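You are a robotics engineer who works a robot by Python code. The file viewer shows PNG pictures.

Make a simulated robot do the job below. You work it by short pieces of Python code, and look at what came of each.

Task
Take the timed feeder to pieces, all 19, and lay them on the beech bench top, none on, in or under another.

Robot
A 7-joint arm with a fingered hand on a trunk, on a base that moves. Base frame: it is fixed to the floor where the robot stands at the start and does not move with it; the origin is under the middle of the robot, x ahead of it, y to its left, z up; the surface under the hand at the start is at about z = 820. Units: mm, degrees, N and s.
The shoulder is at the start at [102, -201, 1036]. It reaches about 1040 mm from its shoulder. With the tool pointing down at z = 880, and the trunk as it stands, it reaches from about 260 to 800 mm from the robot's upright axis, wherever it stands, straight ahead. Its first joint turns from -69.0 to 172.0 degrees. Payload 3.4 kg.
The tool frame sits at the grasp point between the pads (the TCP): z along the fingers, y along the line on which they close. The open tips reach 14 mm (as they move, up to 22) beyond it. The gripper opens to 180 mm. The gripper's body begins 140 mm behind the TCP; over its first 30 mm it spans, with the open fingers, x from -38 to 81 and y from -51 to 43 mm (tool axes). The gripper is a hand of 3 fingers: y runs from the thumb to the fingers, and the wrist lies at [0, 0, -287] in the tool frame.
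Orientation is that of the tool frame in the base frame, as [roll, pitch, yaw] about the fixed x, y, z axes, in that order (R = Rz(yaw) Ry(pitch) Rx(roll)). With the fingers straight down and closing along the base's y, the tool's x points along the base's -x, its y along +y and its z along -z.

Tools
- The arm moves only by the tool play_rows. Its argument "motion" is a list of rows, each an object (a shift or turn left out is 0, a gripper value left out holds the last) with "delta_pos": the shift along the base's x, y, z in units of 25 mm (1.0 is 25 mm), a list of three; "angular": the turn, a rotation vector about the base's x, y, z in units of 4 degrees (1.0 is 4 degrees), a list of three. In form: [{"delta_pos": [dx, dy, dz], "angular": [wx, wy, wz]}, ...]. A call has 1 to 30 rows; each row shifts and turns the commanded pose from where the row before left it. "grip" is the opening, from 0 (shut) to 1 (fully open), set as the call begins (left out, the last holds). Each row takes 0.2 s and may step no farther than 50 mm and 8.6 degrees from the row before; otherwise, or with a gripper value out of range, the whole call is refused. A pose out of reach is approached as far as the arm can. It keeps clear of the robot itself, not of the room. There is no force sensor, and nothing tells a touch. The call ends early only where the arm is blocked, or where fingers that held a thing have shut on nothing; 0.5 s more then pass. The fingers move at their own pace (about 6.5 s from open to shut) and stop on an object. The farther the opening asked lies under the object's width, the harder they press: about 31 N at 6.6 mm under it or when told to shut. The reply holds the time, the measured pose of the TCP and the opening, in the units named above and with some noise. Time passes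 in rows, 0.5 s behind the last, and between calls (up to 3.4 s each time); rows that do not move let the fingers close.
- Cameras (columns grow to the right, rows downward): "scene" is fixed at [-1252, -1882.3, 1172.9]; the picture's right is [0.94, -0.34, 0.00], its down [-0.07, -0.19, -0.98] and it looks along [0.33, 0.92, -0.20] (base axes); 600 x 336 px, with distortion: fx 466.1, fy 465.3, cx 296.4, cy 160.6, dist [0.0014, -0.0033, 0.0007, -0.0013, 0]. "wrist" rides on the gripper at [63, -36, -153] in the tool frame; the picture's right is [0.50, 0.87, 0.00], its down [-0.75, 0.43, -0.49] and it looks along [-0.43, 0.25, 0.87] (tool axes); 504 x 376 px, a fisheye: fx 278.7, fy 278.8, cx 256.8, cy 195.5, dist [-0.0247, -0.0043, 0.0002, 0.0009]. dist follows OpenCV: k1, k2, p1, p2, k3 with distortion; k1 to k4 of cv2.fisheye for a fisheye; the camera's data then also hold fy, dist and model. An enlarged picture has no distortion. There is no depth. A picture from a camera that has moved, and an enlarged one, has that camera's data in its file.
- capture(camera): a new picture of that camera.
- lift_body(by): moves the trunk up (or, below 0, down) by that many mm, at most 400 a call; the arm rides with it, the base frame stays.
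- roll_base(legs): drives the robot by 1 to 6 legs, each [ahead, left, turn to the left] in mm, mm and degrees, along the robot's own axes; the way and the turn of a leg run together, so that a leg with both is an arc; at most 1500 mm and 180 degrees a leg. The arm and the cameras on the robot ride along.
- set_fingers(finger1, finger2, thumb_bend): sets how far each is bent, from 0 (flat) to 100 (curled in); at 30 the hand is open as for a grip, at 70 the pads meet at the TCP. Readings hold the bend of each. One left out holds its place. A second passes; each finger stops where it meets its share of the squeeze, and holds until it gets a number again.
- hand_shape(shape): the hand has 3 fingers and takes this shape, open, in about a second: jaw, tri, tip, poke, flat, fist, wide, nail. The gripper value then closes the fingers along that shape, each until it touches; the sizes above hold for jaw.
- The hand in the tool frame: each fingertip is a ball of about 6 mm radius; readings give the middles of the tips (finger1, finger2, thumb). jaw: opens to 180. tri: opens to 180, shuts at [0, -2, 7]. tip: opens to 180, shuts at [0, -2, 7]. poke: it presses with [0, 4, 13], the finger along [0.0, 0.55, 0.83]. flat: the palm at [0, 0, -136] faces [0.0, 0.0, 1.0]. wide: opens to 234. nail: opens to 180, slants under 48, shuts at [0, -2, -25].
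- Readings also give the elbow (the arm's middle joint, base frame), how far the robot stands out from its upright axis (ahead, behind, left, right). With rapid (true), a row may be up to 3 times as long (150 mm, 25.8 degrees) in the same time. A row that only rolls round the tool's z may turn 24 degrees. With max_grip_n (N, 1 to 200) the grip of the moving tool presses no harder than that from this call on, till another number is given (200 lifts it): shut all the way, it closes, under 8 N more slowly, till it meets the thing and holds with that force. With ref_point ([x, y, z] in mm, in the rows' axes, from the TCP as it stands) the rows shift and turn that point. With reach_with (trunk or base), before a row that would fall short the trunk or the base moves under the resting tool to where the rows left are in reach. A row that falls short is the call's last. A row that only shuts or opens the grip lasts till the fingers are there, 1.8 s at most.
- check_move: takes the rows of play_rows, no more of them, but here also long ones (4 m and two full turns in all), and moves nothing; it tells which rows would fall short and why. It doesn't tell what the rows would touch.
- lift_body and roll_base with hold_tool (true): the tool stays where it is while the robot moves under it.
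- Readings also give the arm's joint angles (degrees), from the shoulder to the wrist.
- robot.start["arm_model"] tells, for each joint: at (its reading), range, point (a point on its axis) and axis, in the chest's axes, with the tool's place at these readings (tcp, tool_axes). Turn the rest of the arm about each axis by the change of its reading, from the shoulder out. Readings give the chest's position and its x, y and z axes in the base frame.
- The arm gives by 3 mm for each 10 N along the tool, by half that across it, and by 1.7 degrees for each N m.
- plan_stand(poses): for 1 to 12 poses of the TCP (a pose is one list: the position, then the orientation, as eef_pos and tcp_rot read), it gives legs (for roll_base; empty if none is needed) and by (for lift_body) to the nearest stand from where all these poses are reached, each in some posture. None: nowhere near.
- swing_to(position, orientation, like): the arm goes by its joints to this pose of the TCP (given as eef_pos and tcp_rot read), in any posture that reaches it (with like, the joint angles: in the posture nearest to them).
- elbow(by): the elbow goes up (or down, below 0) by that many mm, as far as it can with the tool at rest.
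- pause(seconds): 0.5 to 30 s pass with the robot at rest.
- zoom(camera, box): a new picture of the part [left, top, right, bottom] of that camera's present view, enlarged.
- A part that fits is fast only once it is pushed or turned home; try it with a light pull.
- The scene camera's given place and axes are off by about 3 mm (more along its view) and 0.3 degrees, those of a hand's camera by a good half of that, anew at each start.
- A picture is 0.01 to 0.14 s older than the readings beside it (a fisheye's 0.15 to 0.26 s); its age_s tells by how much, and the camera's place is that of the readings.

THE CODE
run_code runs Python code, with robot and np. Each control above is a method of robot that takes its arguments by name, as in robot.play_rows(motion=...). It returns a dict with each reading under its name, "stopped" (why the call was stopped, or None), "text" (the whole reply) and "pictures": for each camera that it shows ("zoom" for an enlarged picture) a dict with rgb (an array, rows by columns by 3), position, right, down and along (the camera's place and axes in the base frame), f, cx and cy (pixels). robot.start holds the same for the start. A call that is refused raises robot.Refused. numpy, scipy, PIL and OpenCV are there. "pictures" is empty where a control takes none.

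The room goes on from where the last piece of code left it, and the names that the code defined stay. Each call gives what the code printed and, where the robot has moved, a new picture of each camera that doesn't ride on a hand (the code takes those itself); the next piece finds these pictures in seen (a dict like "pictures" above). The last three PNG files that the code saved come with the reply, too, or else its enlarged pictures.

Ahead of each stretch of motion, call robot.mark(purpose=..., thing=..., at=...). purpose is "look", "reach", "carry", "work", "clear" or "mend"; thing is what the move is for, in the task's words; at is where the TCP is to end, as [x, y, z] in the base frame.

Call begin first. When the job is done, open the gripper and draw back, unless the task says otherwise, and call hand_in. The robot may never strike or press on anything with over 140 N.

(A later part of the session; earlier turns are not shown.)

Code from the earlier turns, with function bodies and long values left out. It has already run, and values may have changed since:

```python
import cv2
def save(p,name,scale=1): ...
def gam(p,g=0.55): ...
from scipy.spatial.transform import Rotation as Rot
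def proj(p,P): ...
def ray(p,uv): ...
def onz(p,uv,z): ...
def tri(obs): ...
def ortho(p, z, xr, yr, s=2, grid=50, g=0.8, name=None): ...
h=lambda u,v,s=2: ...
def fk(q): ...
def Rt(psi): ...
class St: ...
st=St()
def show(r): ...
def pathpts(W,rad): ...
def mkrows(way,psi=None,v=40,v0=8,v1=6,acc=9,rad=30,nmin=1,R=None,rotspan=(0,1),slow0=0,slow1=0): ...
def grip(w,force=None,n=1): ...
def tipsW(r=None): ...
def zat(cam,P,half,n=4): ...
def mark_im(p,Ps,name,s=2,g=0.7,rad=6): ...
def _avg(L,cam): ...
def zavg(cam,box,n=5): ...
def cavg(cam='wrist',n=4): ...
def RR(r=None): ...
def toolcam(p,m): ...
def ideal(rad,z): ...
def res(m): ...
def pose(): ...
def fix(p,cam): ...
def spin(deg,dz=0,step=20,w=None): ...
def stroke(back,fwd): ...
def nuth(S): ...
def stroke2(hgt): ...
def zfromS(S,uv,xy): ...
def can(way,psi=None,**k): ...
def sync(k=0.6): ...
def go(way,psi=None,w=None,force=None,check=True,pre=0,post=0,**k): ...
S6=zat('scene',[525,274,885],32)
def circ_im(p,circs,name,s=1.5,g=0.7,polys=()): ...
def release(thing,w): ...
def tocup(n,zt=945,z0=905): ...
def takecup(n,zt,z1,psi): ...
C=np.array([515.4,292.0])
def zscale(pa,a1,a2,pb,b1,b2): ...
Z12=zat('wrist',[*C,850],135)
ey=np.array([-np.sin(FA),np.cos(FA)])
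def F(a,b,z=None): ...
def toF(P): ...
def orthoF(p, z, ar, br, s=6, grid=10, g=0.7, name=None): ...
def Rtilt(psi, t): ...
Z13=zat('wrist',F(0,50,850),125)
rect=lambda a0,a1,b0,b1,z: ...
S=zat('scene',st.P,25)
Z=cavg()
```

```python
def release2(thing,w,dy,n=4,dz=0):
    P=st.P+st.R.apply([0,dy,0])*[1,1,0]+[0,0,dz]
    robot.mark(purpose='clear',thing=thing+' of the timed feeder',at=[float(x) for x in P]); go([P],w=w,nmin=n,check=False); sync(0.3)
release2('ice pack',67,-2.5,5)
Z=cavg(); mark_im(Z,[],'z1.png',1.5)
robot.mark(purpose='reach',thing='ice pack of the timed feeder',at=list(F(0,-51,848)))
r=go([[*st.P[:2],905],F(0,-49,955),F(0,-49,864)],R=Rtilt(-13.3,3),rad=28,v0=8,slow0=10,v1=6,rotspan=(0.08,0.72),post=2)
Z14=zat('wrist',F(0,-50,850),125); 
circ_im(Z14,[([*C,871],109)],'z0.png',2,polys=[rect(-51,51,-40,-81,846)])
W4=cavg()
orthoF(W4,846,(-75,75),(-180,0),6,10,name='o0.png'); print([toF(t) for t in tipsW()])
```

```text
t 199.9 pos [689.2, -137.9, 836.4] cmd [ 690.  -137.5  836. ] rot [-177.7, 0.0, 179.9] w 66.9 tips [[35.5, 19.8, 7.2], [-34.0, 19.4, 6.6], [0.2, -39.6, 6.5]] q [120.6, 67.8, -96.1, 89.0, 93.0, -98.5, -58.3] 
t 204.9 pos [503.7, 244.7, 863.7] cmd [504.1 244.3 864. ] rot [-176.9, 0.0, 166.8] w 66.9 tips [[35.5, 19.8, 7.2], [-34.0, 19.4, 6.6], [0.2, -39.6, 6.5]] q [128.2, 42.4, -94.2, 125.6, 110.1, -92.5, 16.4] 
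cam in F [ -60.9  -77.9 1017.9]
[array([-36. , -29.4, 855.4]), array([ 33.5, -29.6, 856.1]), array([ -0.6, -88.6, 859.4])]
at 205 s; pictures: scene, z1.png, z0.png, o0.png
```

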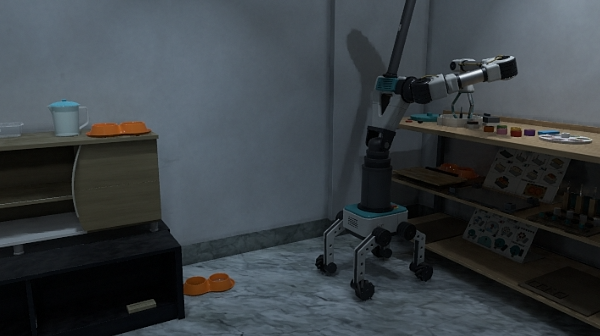

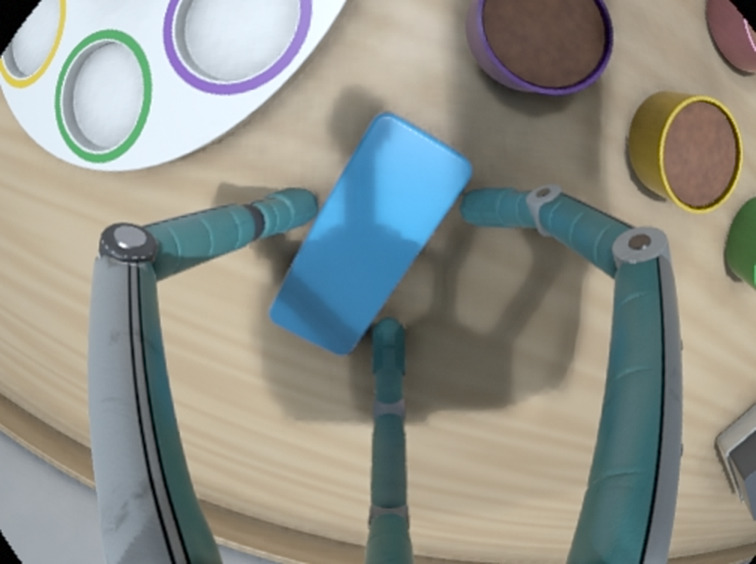

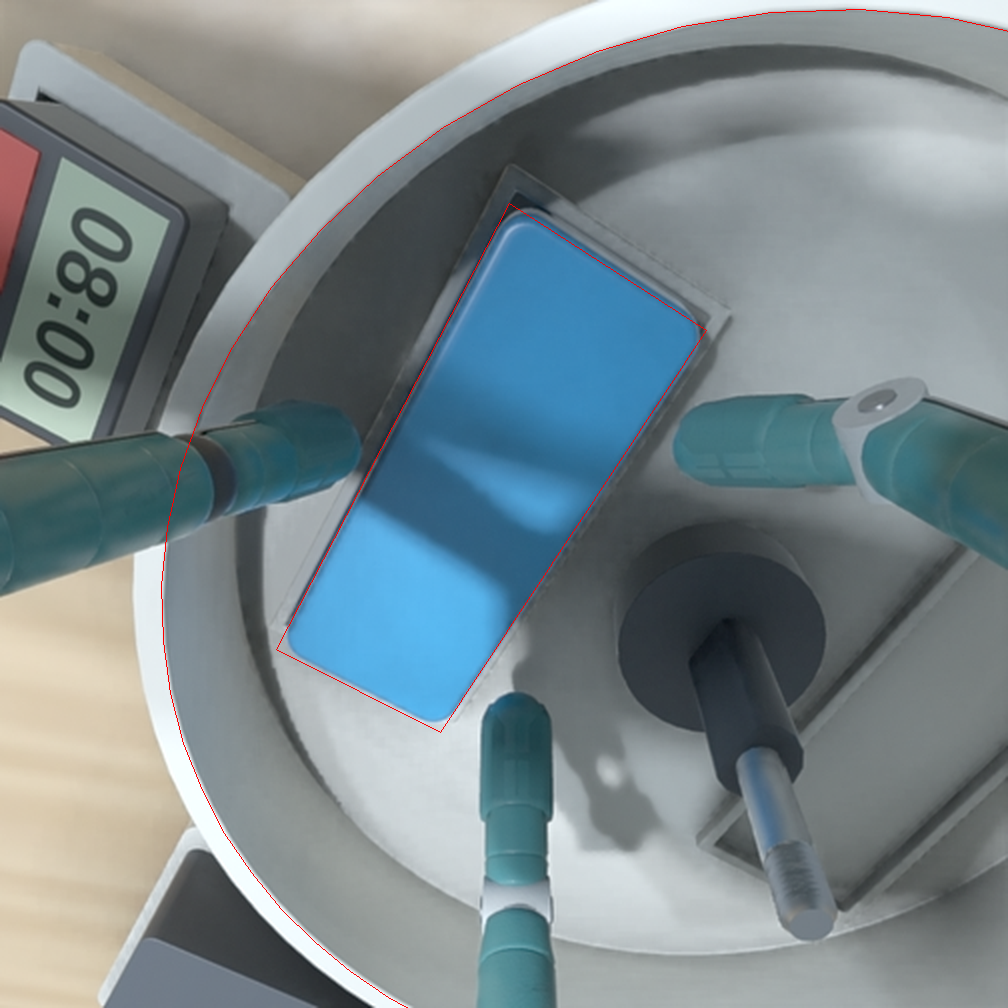

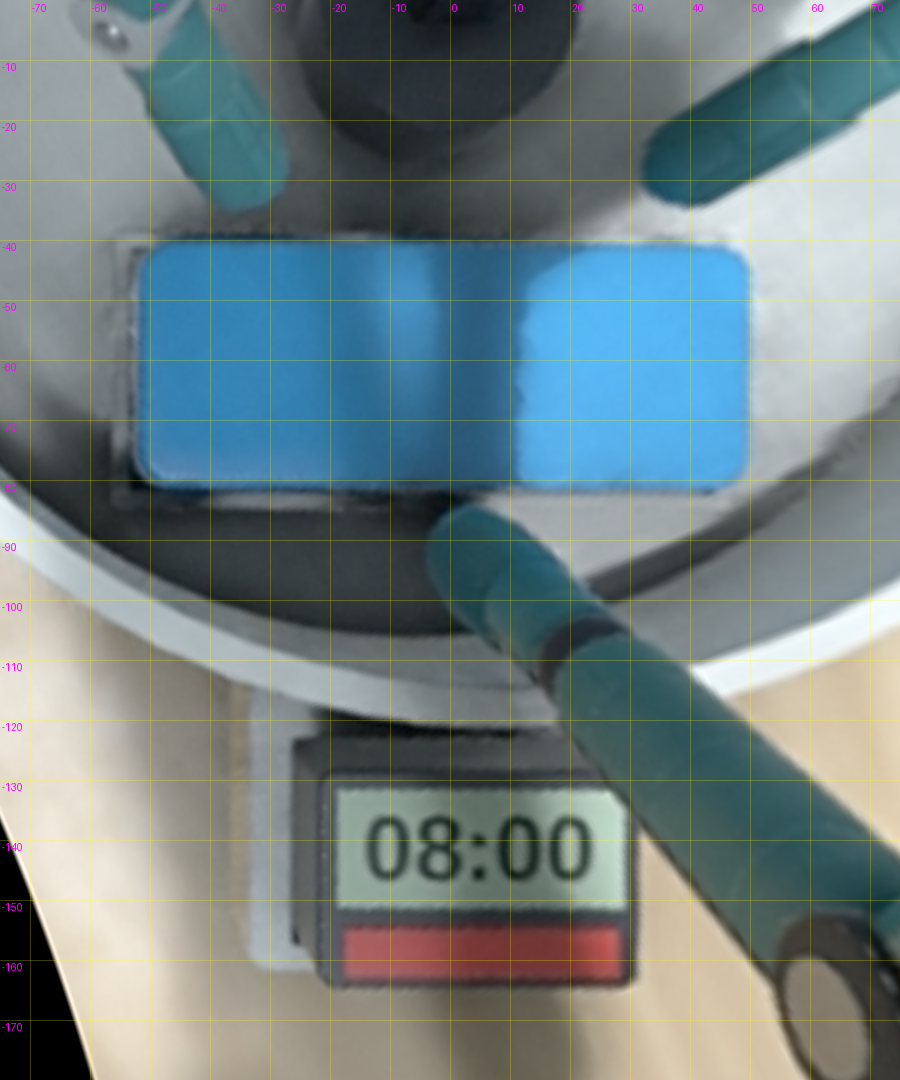

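```python
r=go([F(-0.7,-49.3,848)],v=5,v0=4,v1=4)
r=go([F(-0.7,-55.5,848)],w=45,force=14,nmin=4,check=False)
robot.mark(purpose='carry',thing='ice pack of the timed feeder',at=[690,-55,837])
r=go([F(-0.7,-55.5,870)],v=7,v0=3,acc=2,v1=7)
Z=zat('wrist',st.P,125); mark_im(Z,[],'z1.png',1.5)
S=zat('scene',[525,274,880],32); mark_im(S,[],'z2.png',1.5)
```

```text
t 206.2 pos [504.5, 244.9, 847.3] cmd [503.4 244.2 848. ] rot [-176.9, 0.0, 166.8] w 66.9 tips [[35.5, 19.8, 7.2], [-34.0, 19.4, 6.6], [0.2, -39.6, 6.5]] q [126.5, 42.5, -95.1, 126.3, 107.9, -91.4, 16.8] 
t 207.6 pos [501.6, 240.7, 848.5] cmd [502.  238.1 848. ] rot [-177.2, 0.0, 166.9] w 48.4 tips [[16.3, 15.8, 4.6], [-15.4, 15.9, 5.1], [0.3, -33.1, 6.6]] q [126.6, 43.6, -94.9, 127.2, 107.9, -91.4, 16.6] 
t 208.9 pos [500.2, 238.6, 869.2] cmd [502.  238.1 870. ] rot [-177.0, -0.1, 166.9] w 48.3 tips [[15.3, 15.9, 5.0], [-15.0, 15.4, 5.3], [0.3, -33.1, 6.6]] q [128.2, 43.5, -93.2, 126.2, 110.6, -93.4, 16.3]
at 209 s; pictures: scene, z1.png, z2.png
```

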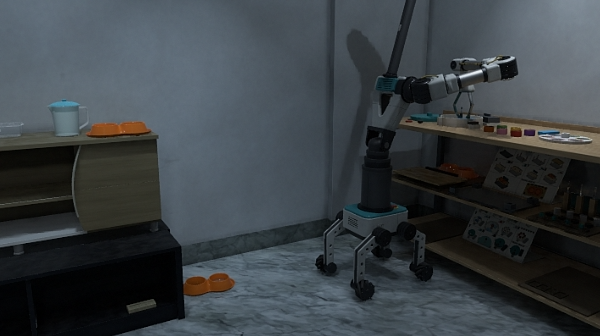

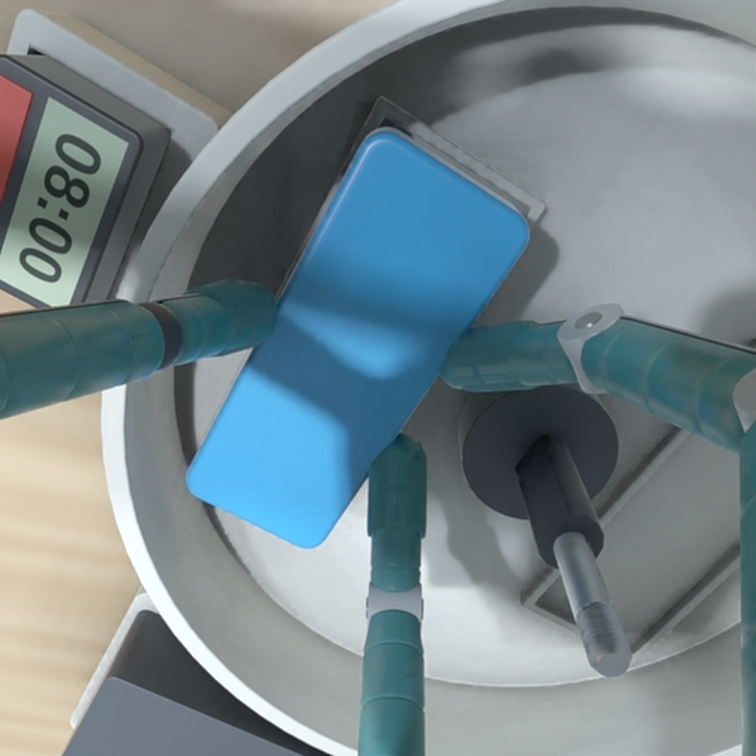

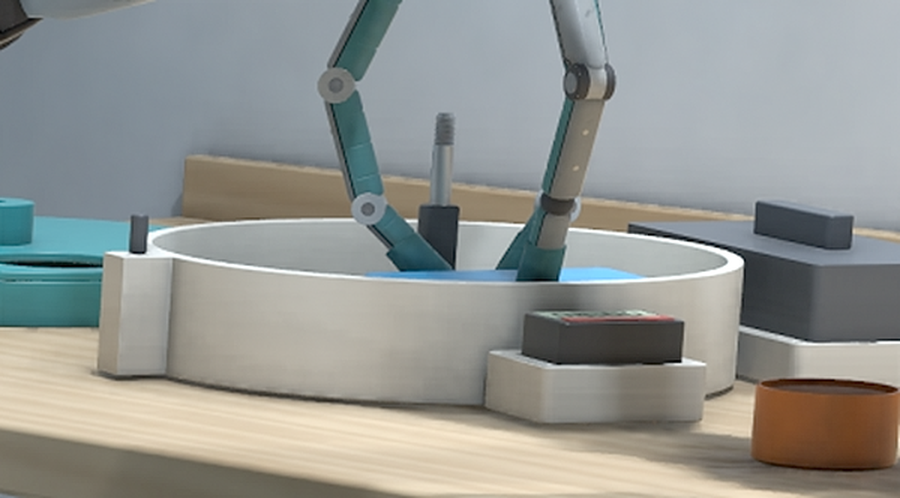

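```python
r=go([F(-0.7,-55.5,940),[688,-55,905],[688,-55,836]],R=Rtilt(0,2),rad=25,v0=8,slow0=15,slow1=6,v1=4,rotspan=(0.2,0.85))
S=zat('scene',st.P,25); mark_im(S,[],'z1.png',1.5)
Z=cavg(); mark_im(Z,[],'z0.png',1.5)
orthoF(Z12,862,(-50,50),(-180,-100),10,5,name='o0.png')
for n,uv,ab in [('timer top',(922,561),(-24,-156)),('timer at socket',(920,630),(-24,-156)),('sock top',(895,637),(-31,-163)),('sock bot',(892,728),(-31,-163))]: print(n,zfromS(S6,h(*uv,2.5),F(*ab)))
```

```text
t 212.9 pos [687.9, -54.9, 838.9] cmd [688. -55. 836.] rot [-177.7, 0.1, 179.8] w 47.8 tips [[15.5, 15.7, 5.1], [-15.0, 15.4, 5.3], [-0.6, -34.5, 6.8]] q [120.8, 63.0, -95.9, 94.8, 95.1, -98.0, -47.5] 
cam in F [ -32.3  -62.4 1099.5]
timer top [454.6 147.  861.1]
timer at socket [455.2 146.5 845.3]
sock top [445.1 142.7 844.6]
sock bot [445.7 142.2 823.6]
at 213 s; pictures: scene, z1.png, z0.png, o0.png
```

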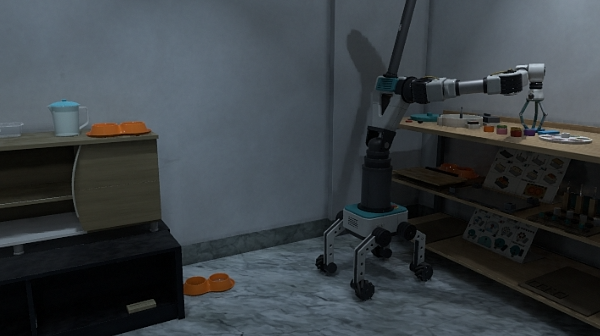

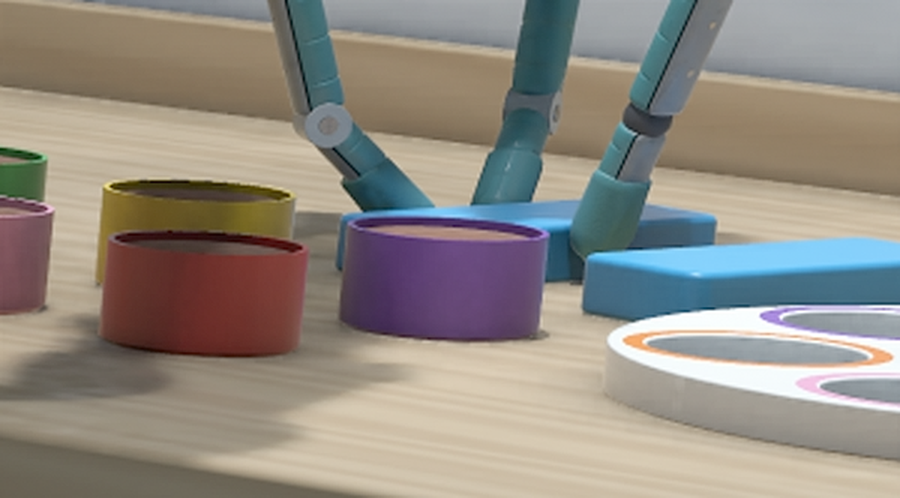

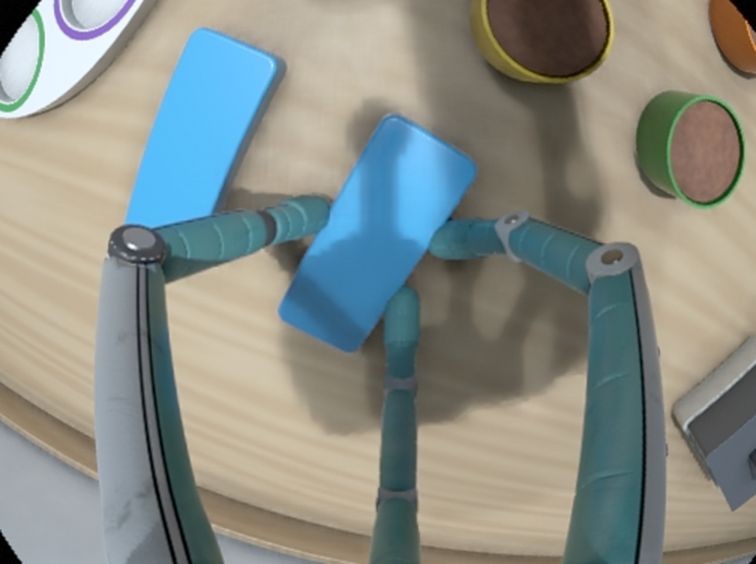

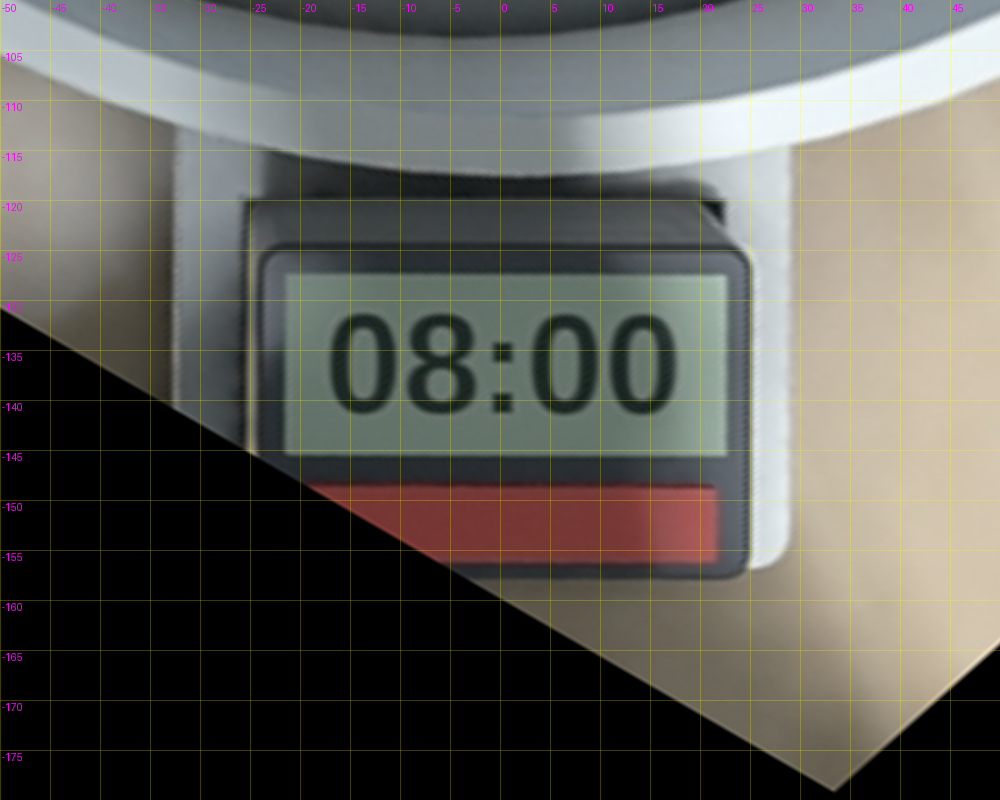

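```python
release2('ice pack',72,1.5,4)
robot.mark(purpose='reach',thing='timer of the timed feeder',at=list(F(0,-150,861)))
r=go([[*st.P[:2],900],F(1,-151,920),F(1,-151,888)],psi=-13.3,rad=25,v0=8,slow0=10,v1=6,rotspan=(0.12,0.8),post=2)
Z15=zat('wrist',F(0,-140,860),100); 
circ_im(Z15,[([*C,871],115)],'z0.png',1.5,polys=[rect(-24,24,-123,-157,861)])
orthoF(Z15,861,(-60,60),(-190,-90),8,5,name='o0.png'); print([toF(t) for t in tipsW()])
W5=cavg(); orthoF(W5,887,(90,200),(-100,100),5,10,name='o1.png');
```

```text
t 214.8 pos [687.0, -53.8, 834.2] cmd [688.  -53.5 836. ] rot [-177.8, 0.0, 179.8] w 72.8 tips [[36.2, 21.3, 7.1], [-36.9, 21.5, 6.9], [-0.2, -43.1, 6.6]] q [120.6, 63.2, -96.0, 95.1, 95.1, -97.7, -47.4] 
t 218.2 pos [480.6, 145.8, 886.9] cmd [481.6 144.8 888. ] rot [-179.8, 0.1, 167.1] w 72.8 tips [[36.2, 21.3, 7.1], [-36.9, 21.5, 6.9], [-0.2, -43.1, 6.6]] q [130.5, 60.3, -90.2, 134.6, 113.0, -96.7, 9.3] 
cam in F [ -60.3 -187.7 1039.8]
[array([ -36.6, -129.3,  879.7]), array([  36.5, -128.6,  880. ]), array([   0.3, -193.4,  880.5])]
cam in F [ -60.3 -187.7 1039.8]
at 218 s; pictures: scene, z0.png, o0.png, o1.png
```

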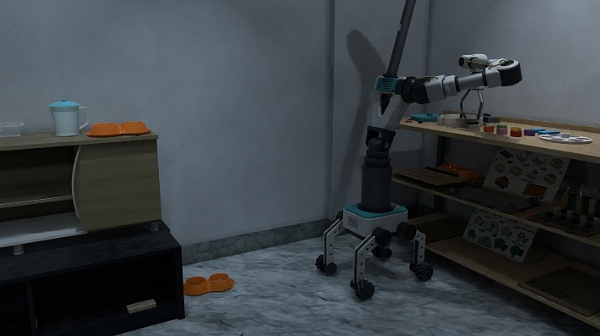

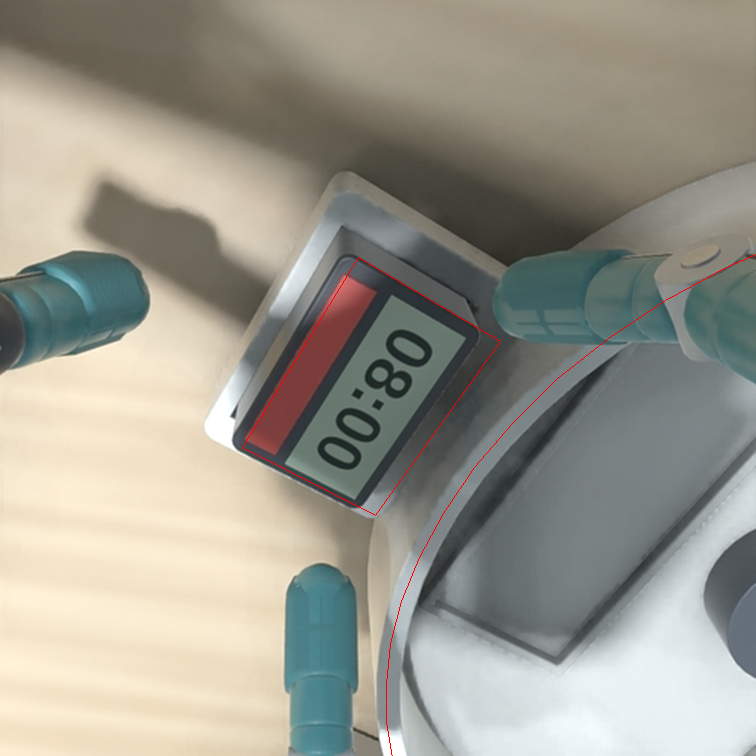

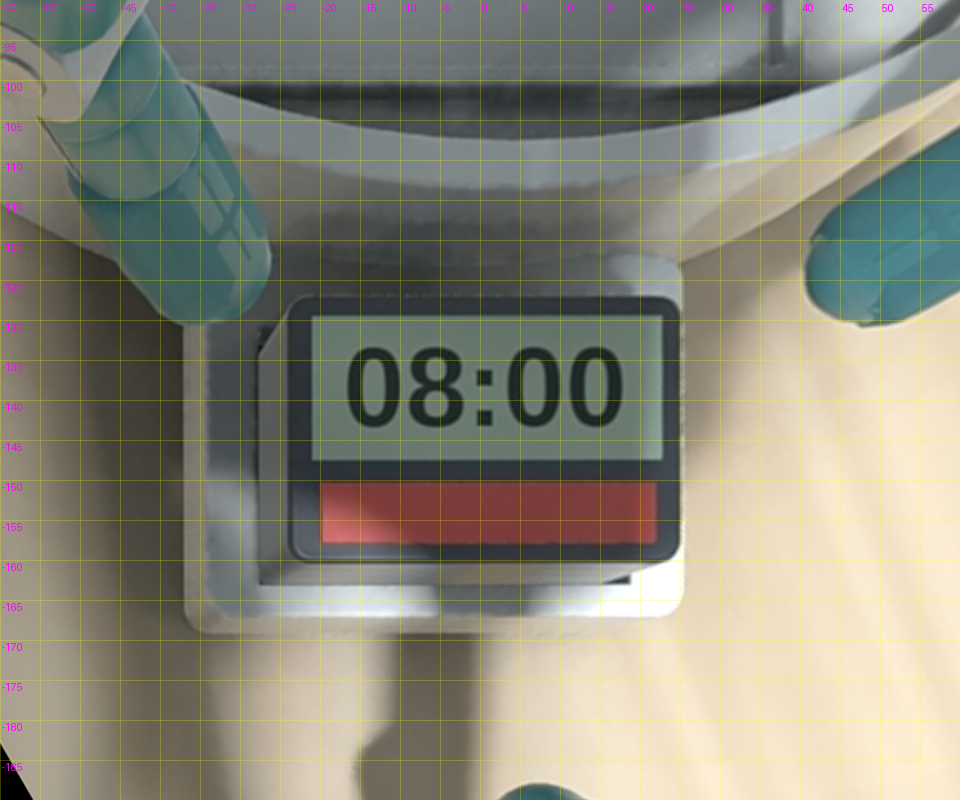

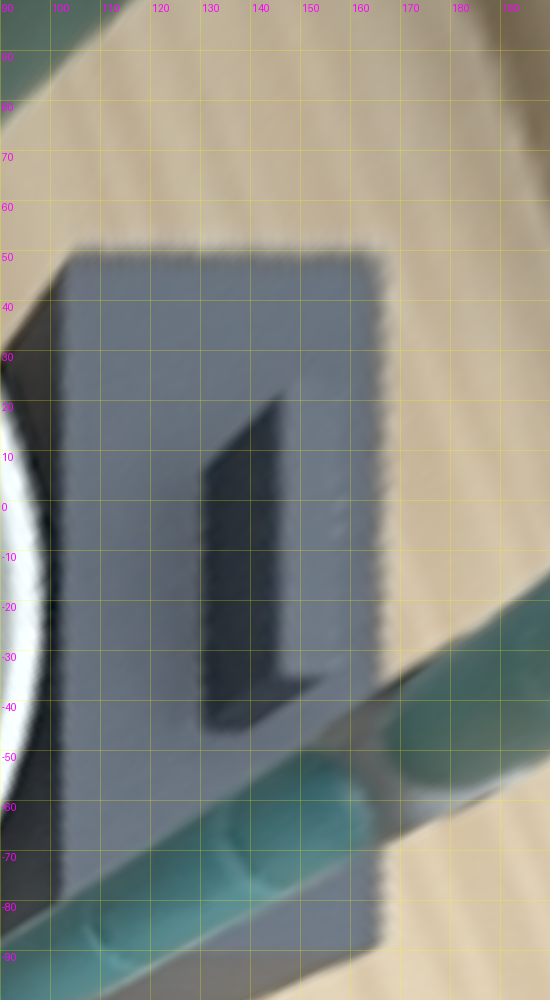

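```python
r=go([F(1,-153.5,861.5)],v=8,v0=6,v1=4)
r=go([st.P],w=0,force=14,nmin=8,check=False)
Z=zat('wrist',st.P,100); mark_im(Z,[],'z0.png',1.5)
S=zat('scene',[490,150,860],20); mark_im(S,[],'z2.png',1.5)
```

```text
t 219.4 pos [482.4, 142.0, 861.6] cmd [481.1 142.4 861.5] rot [-179.8, 0.1, 167.1] w 72.8 tips [[36.2, 21.3, 7.1], [-36.9, 21.5, 6.9], [-0.2, -43.1, 6.6]] q [128.9, 61.3, -93.0, 136.2, 109.5, -94.3, 9.0] 
t 223.5 pos [481.7, 141.7, 861.4] cmd [481.1 142.4 861.5] rot [-179.8, 0.1, 167.1] w 33.3 tips [[29.6, 15.5, 7.4], [-27.7, 15.6, 6.6], [0.3, -8.4, 6.4]] q [128.9, 61.3, -93.0, 136.3, 109.4, -94.2, 9.0]
at 224 s; pictures: scene, z0.png, z2.png
```

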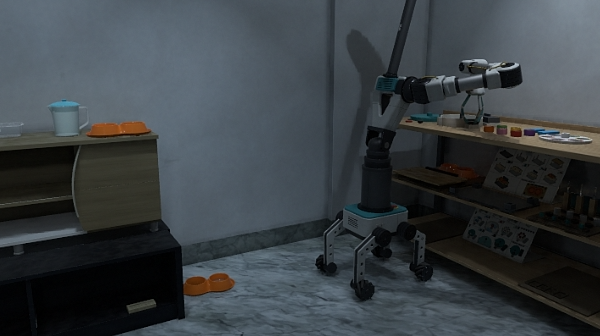

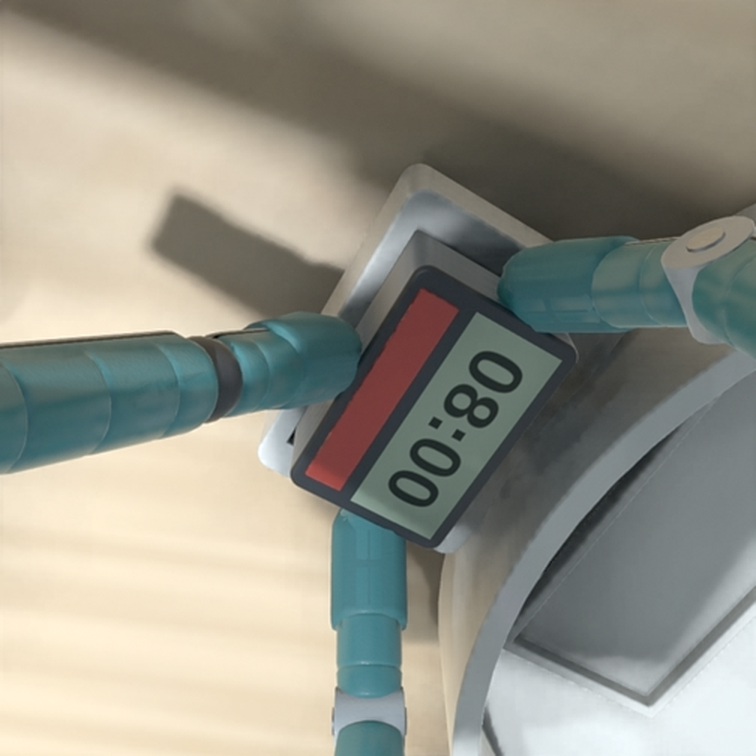

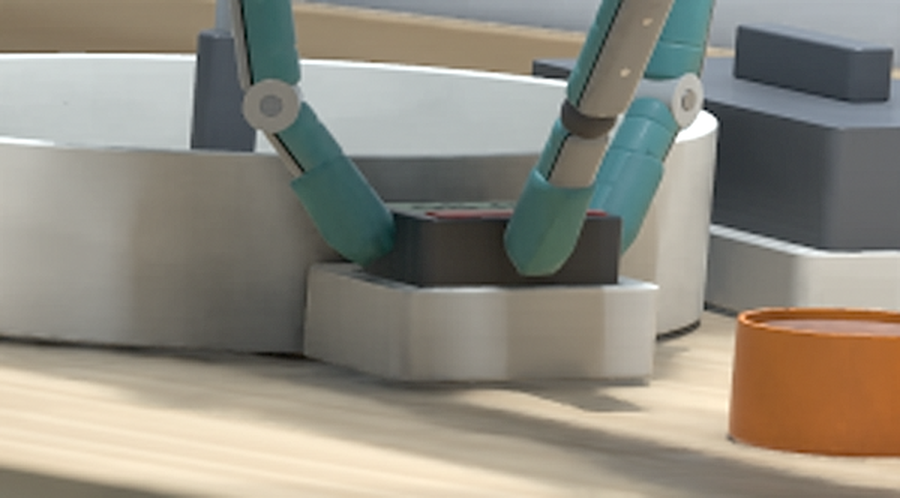

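```python
robot.mark(purpose='carry',thing='timer of the timed feeder',at=[790,-100,845])
r=go([st.P+[0,0,30]],v=6,v0=3,acc=1.5,v1=6)
Z=zat('wrist',st.P,100); mark_im(Z,[],'z0.png',1.5)
S9=zat('scene',[490,150,860],20); mark_im(S9,[],'z2.png',2)
```

```text
t 225.3 pos [481.5, 144.4, 892.5] cmd [481.1 142.4 891.5] rot [-179.8, 0.1, 166.7] w 32.8 tips [[28.1, 16.8, 7.0], [-29.1, 16.2, 7.4], [-0.2, -7.7, 5.2]] q [131.2, 60.3, -90.4, 134.4, 113.5, -96.8, 9.5]
at 225 s; pictures: scene, z0.png, z2.png
```

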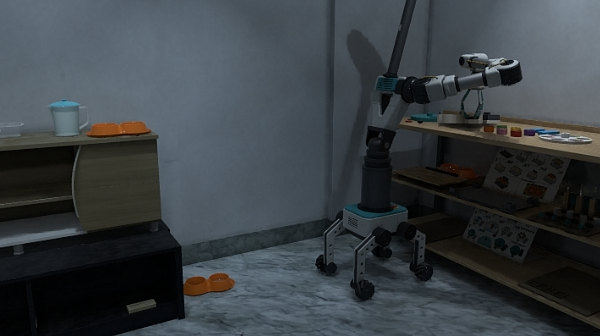

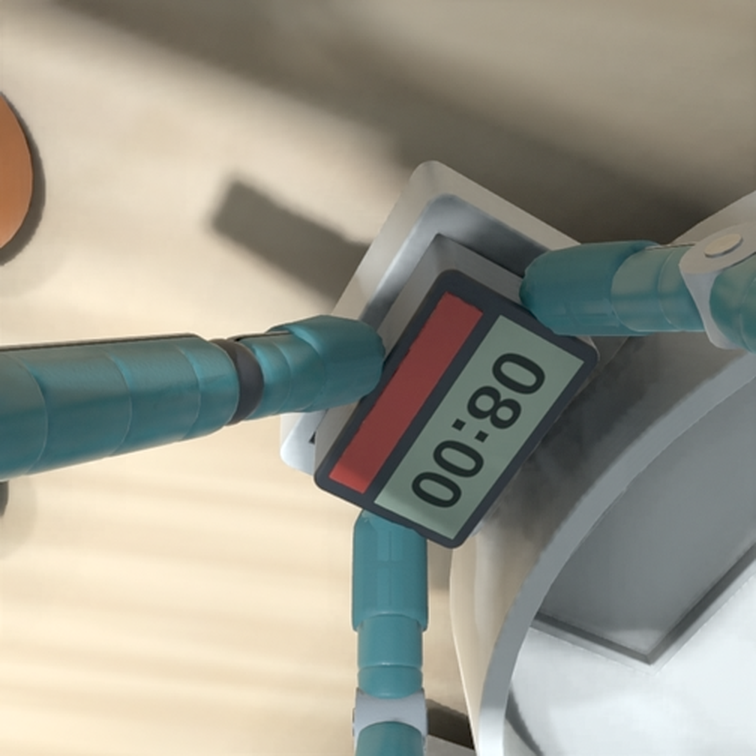

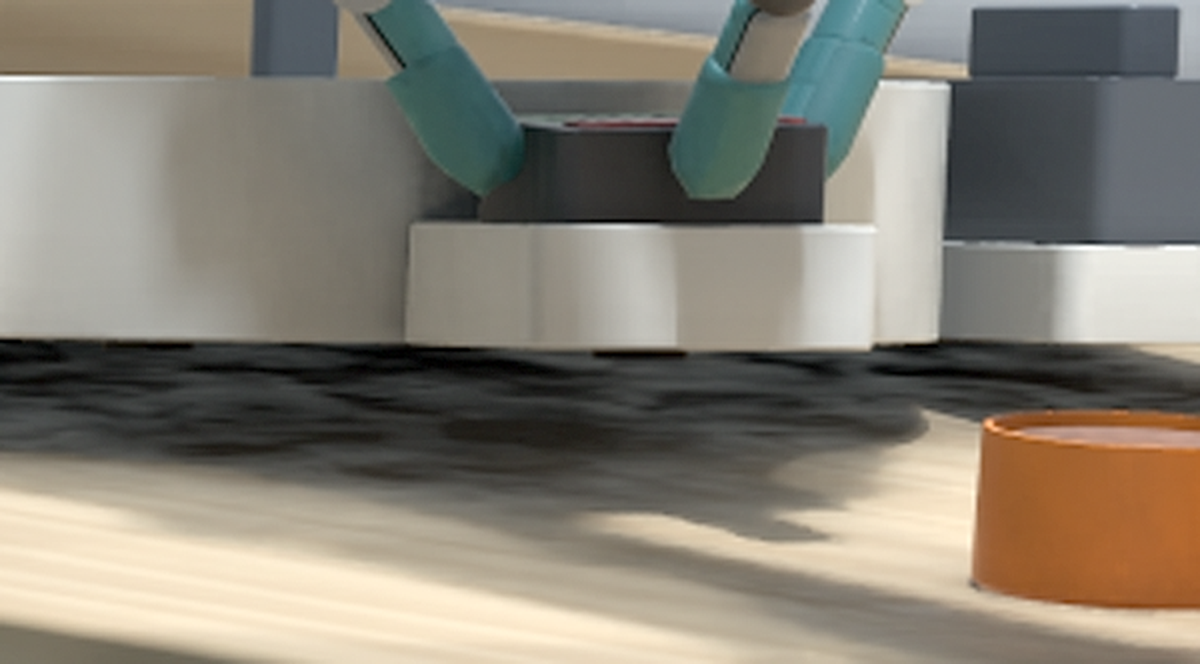

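```python
S=zat('scene',[540,240,870],45); mark_im(S,[],'z1.png',2.5)
Z=zat('wrist',st.P+[0,5,-10],55); mark_im(Z,[],'z0.png',2,0.6)
S9=zat('scene',[490,150,870],15); mark_im(S9,[],'z2.png',2)
```

```text
at 225 s; pictures: z1.png, z0.png, z2.png
```

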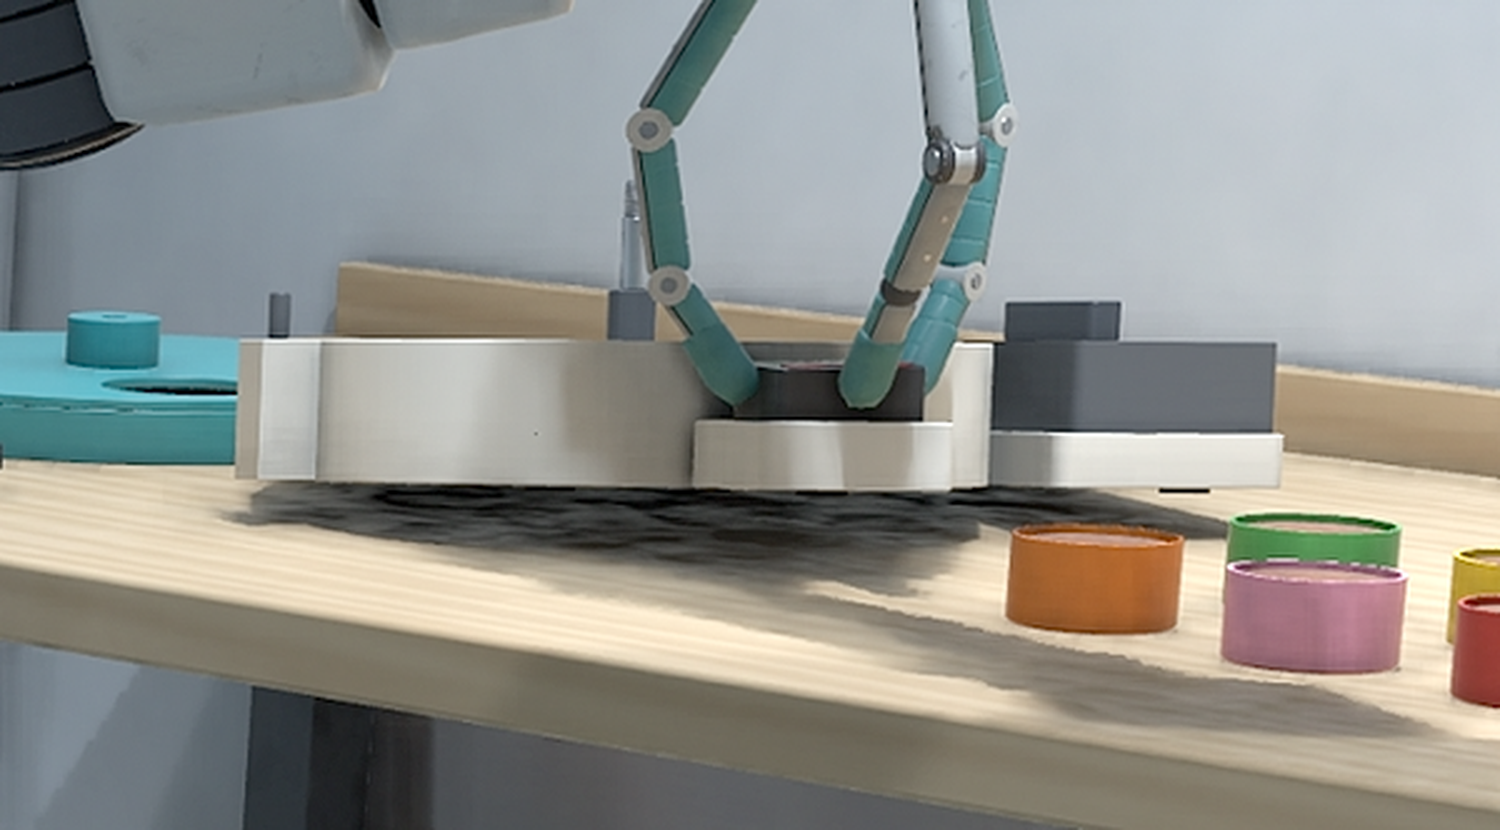

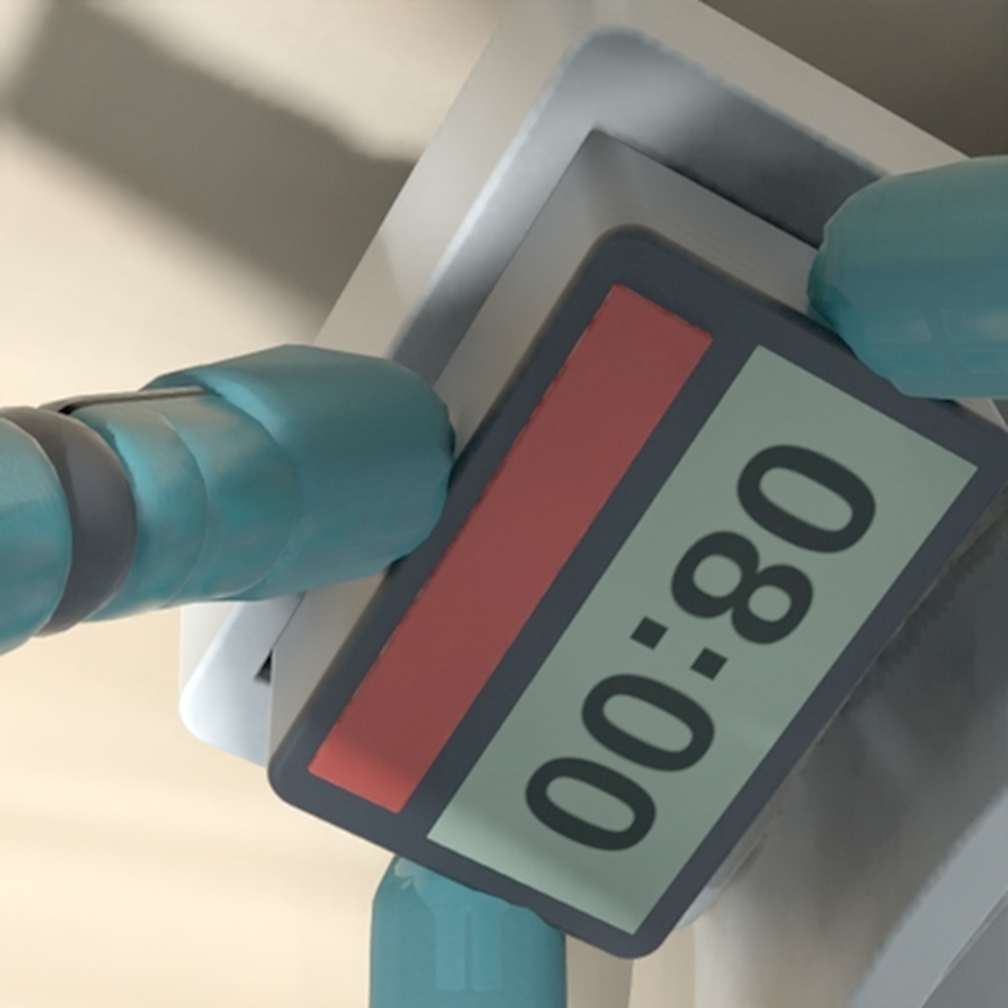

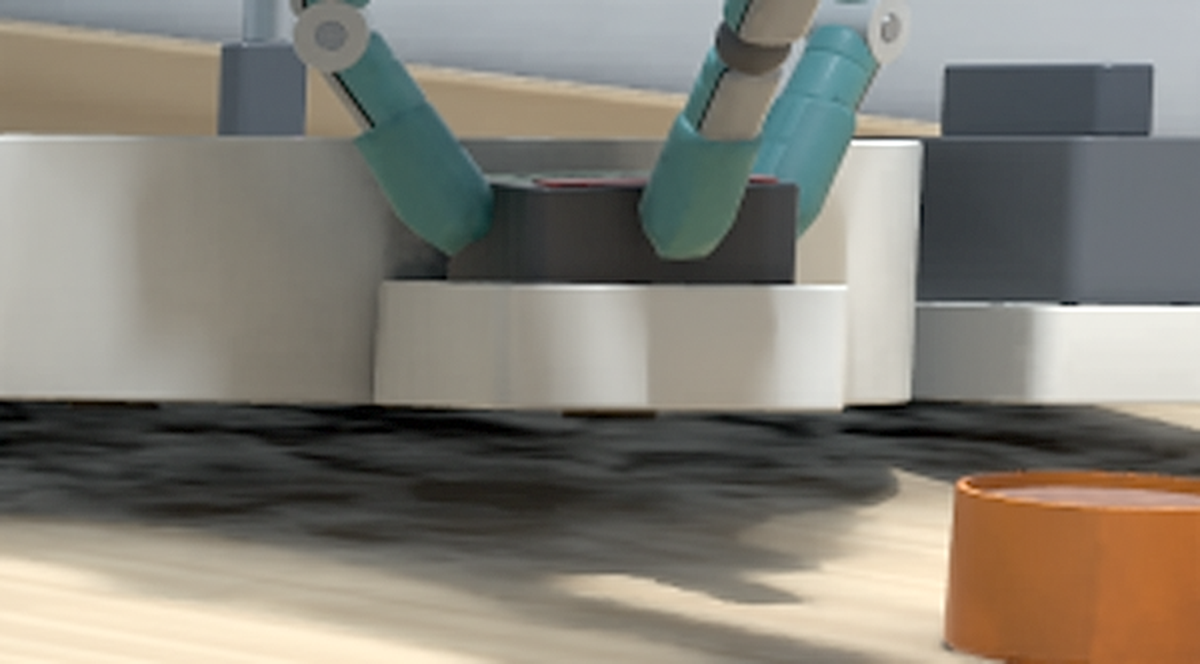

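```python
robot.mark(purpose='mend',thing='tub of the timed feeder',at=[481,142,862])
r=go([st.P+[0,0,-29.5]],v=5,v0=3,acc=1,v1=2,post=1)
Z=zat('wrist',st.P+[0,5,-10],55); mark_im(Z,[],'z0.png',1.5,0.6)
S9=zat('scene',[490,150,860],20); mark_im(S9,[],'z2.png',2)
```

```text
t 227.5 pos [480.7, 141.8, 866.0] cmd [481.1 142.4 862. ] rot [-179.9, 0.2, 166.6] w 31.7 tips [[28.3, 17.4, 7.4], [-29.1, 16.2, 7.4], [0.1, -8.9, 5.6]] q [128.2, 61.3, -91.6, 136.1, 109.7, -95.0, 9.6]
at 228 s; pictures: scene, z0.png, z2.png
```

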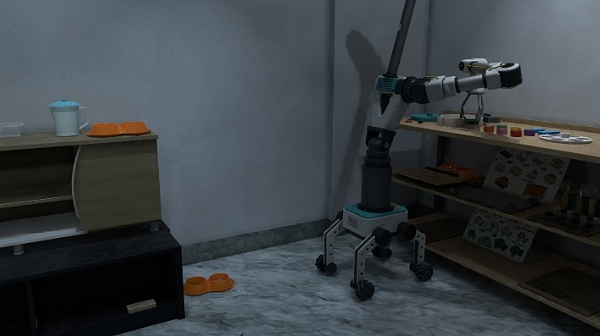

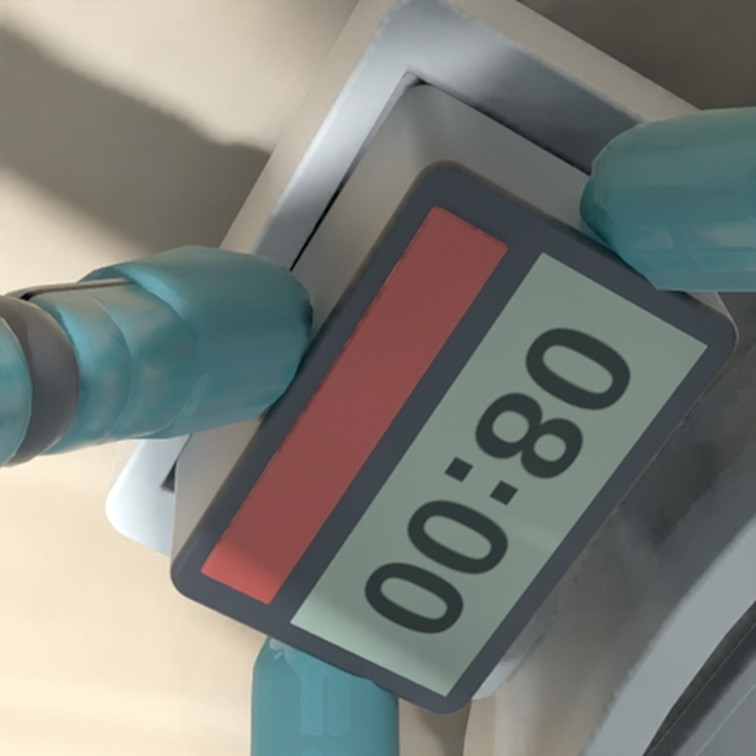

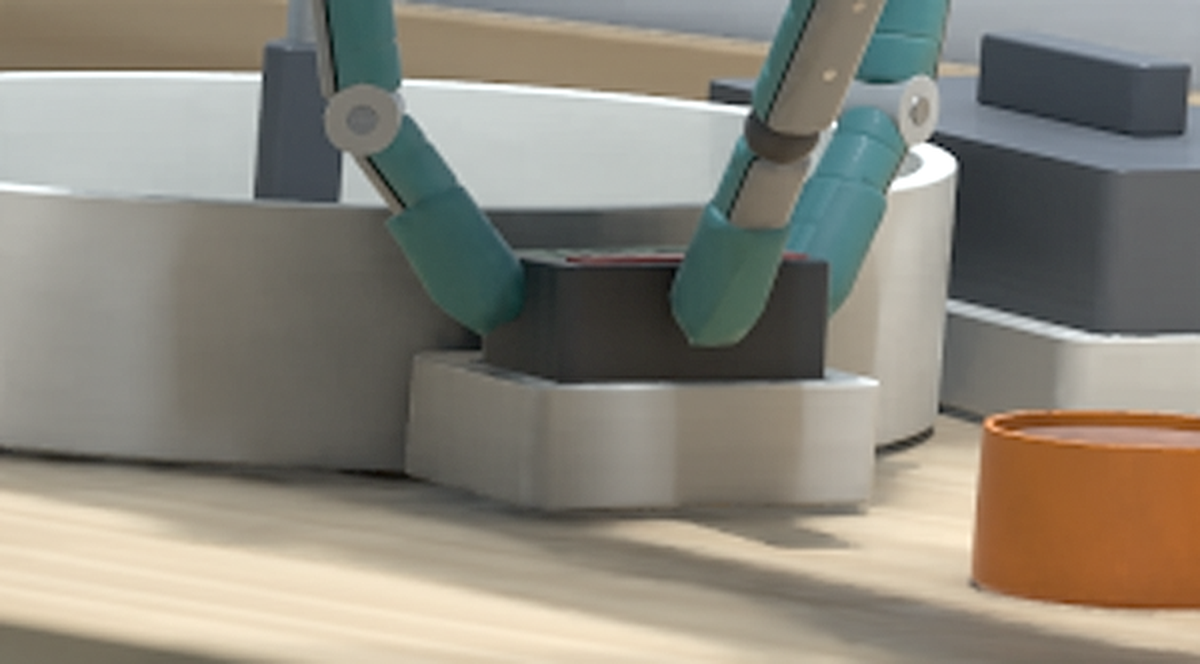

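```python
def shift(ref,cur,box,m=25):
    x0,y0,x1,y1=box; a=np.asarray(ref['rgb'],np.float32).mean(2); b=np.asarray(cur['rgb'],np.float32).mean(2)
    X0,Y0=max(x0-m,0),max(y0-m,0)
    res=cv2.matchTemplate(b[Y0:y1+m,X0:x1+m],a[y0:y1,x0:x1],cv2.TM_CCOEFF_NORMED); _,mx,_,(i,j)=cv2.minMaxLoc(res)
    sp=lambda l,c,r_:0.5*(l-r_)/(l-2*c+r_)
    di=sp(res[j,i-1],res[j,i],res[j,i+1]) if 0<i<res.shape[1]-1 else 0; dj=sp(res[j-1,i],res[j,i],res[j+1,i]) if 0<j<res.shape[0]-1 else 0
    return X0+i+di-x0,Y0+j+dj-y0,mx
Sref=S9
def pivot(Rn,piv): return piv+(Rn*st.R.inv()).apply(st.P-piv)
robot.mark(purpose='work',thing='timer of the timed feeder',at=[481,141,885])
piv=F(0,-143.5,843); Rn=Rtilt(-13.3,-3)
r=go([pivot(Rn,piv)+[0,0,4]],R=Rn,nmin=3,check=False)
for k in range(3):
    S=zat('scene',[490,150,860],20,3); d=shift(Sref,S,(30,60,120,240)); d2=shift(Sref,S,(270,110,420,170)); print('tub',-d[1]/2.85,'timer',-d2[1]/2.85)
    if -d[1]/2.85>0.6 or k==2: break
    r=go([st.P+[0,0,4]],nmin=2,check=False)
mark_im(S,[],'z2.png',2)
Z=zat('wrist',st.P+[0,5,-10],55); mark_im(Z,[],'z0.png',1.5,0.6)
```

```text
t 228.5 pos [480.9, 139.4, 864.9] cmd [480.8 141.4 865.5] rot [177.4, -0.2, 166.5] w 31.8 tips [[28.7, 17.2, 6.8], [-27.9, 16.0, 7.3], [0.4, -8.2, 5.6]] q [127.8, 63.7, -90.9, 136.8, 109.6, -93.2, 8.2] 
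tub -0.19372104 timer -0.029537804
t 229.3 pos [481.8, 141.8, 870.3] cmd [480.8 141.4 869.5] rot [177.2, -0.1, 166.6] w 32.1 tips [[28.7, 17.2, 6.8], [-27.9, 16.0, 7.3], [0.4, -8.2, 5.6]] q [128.1, 63.7, -90.5, 136.5, 110.2, -93.4, 8.1] 
tub -0.21225779 timer 2.7452676
t 230.2 pos [480.9, 141.9, 873.8] cmd [480.8 141.4 873.5] rot [177.1, -0.1, 166.5] w 31.6 tips [[28.7, 17.2, 6.8], [-27.9, 17.9, 7.2], [0.4, -8.2, 5.6]] q [130.1, 63.4, -92.2, 136.3, 110.9, -92.8, 7.9] 
tub -0.16839948 timer 7.101176
at 230 s; pictures: scene, z2.png, z0.png
```

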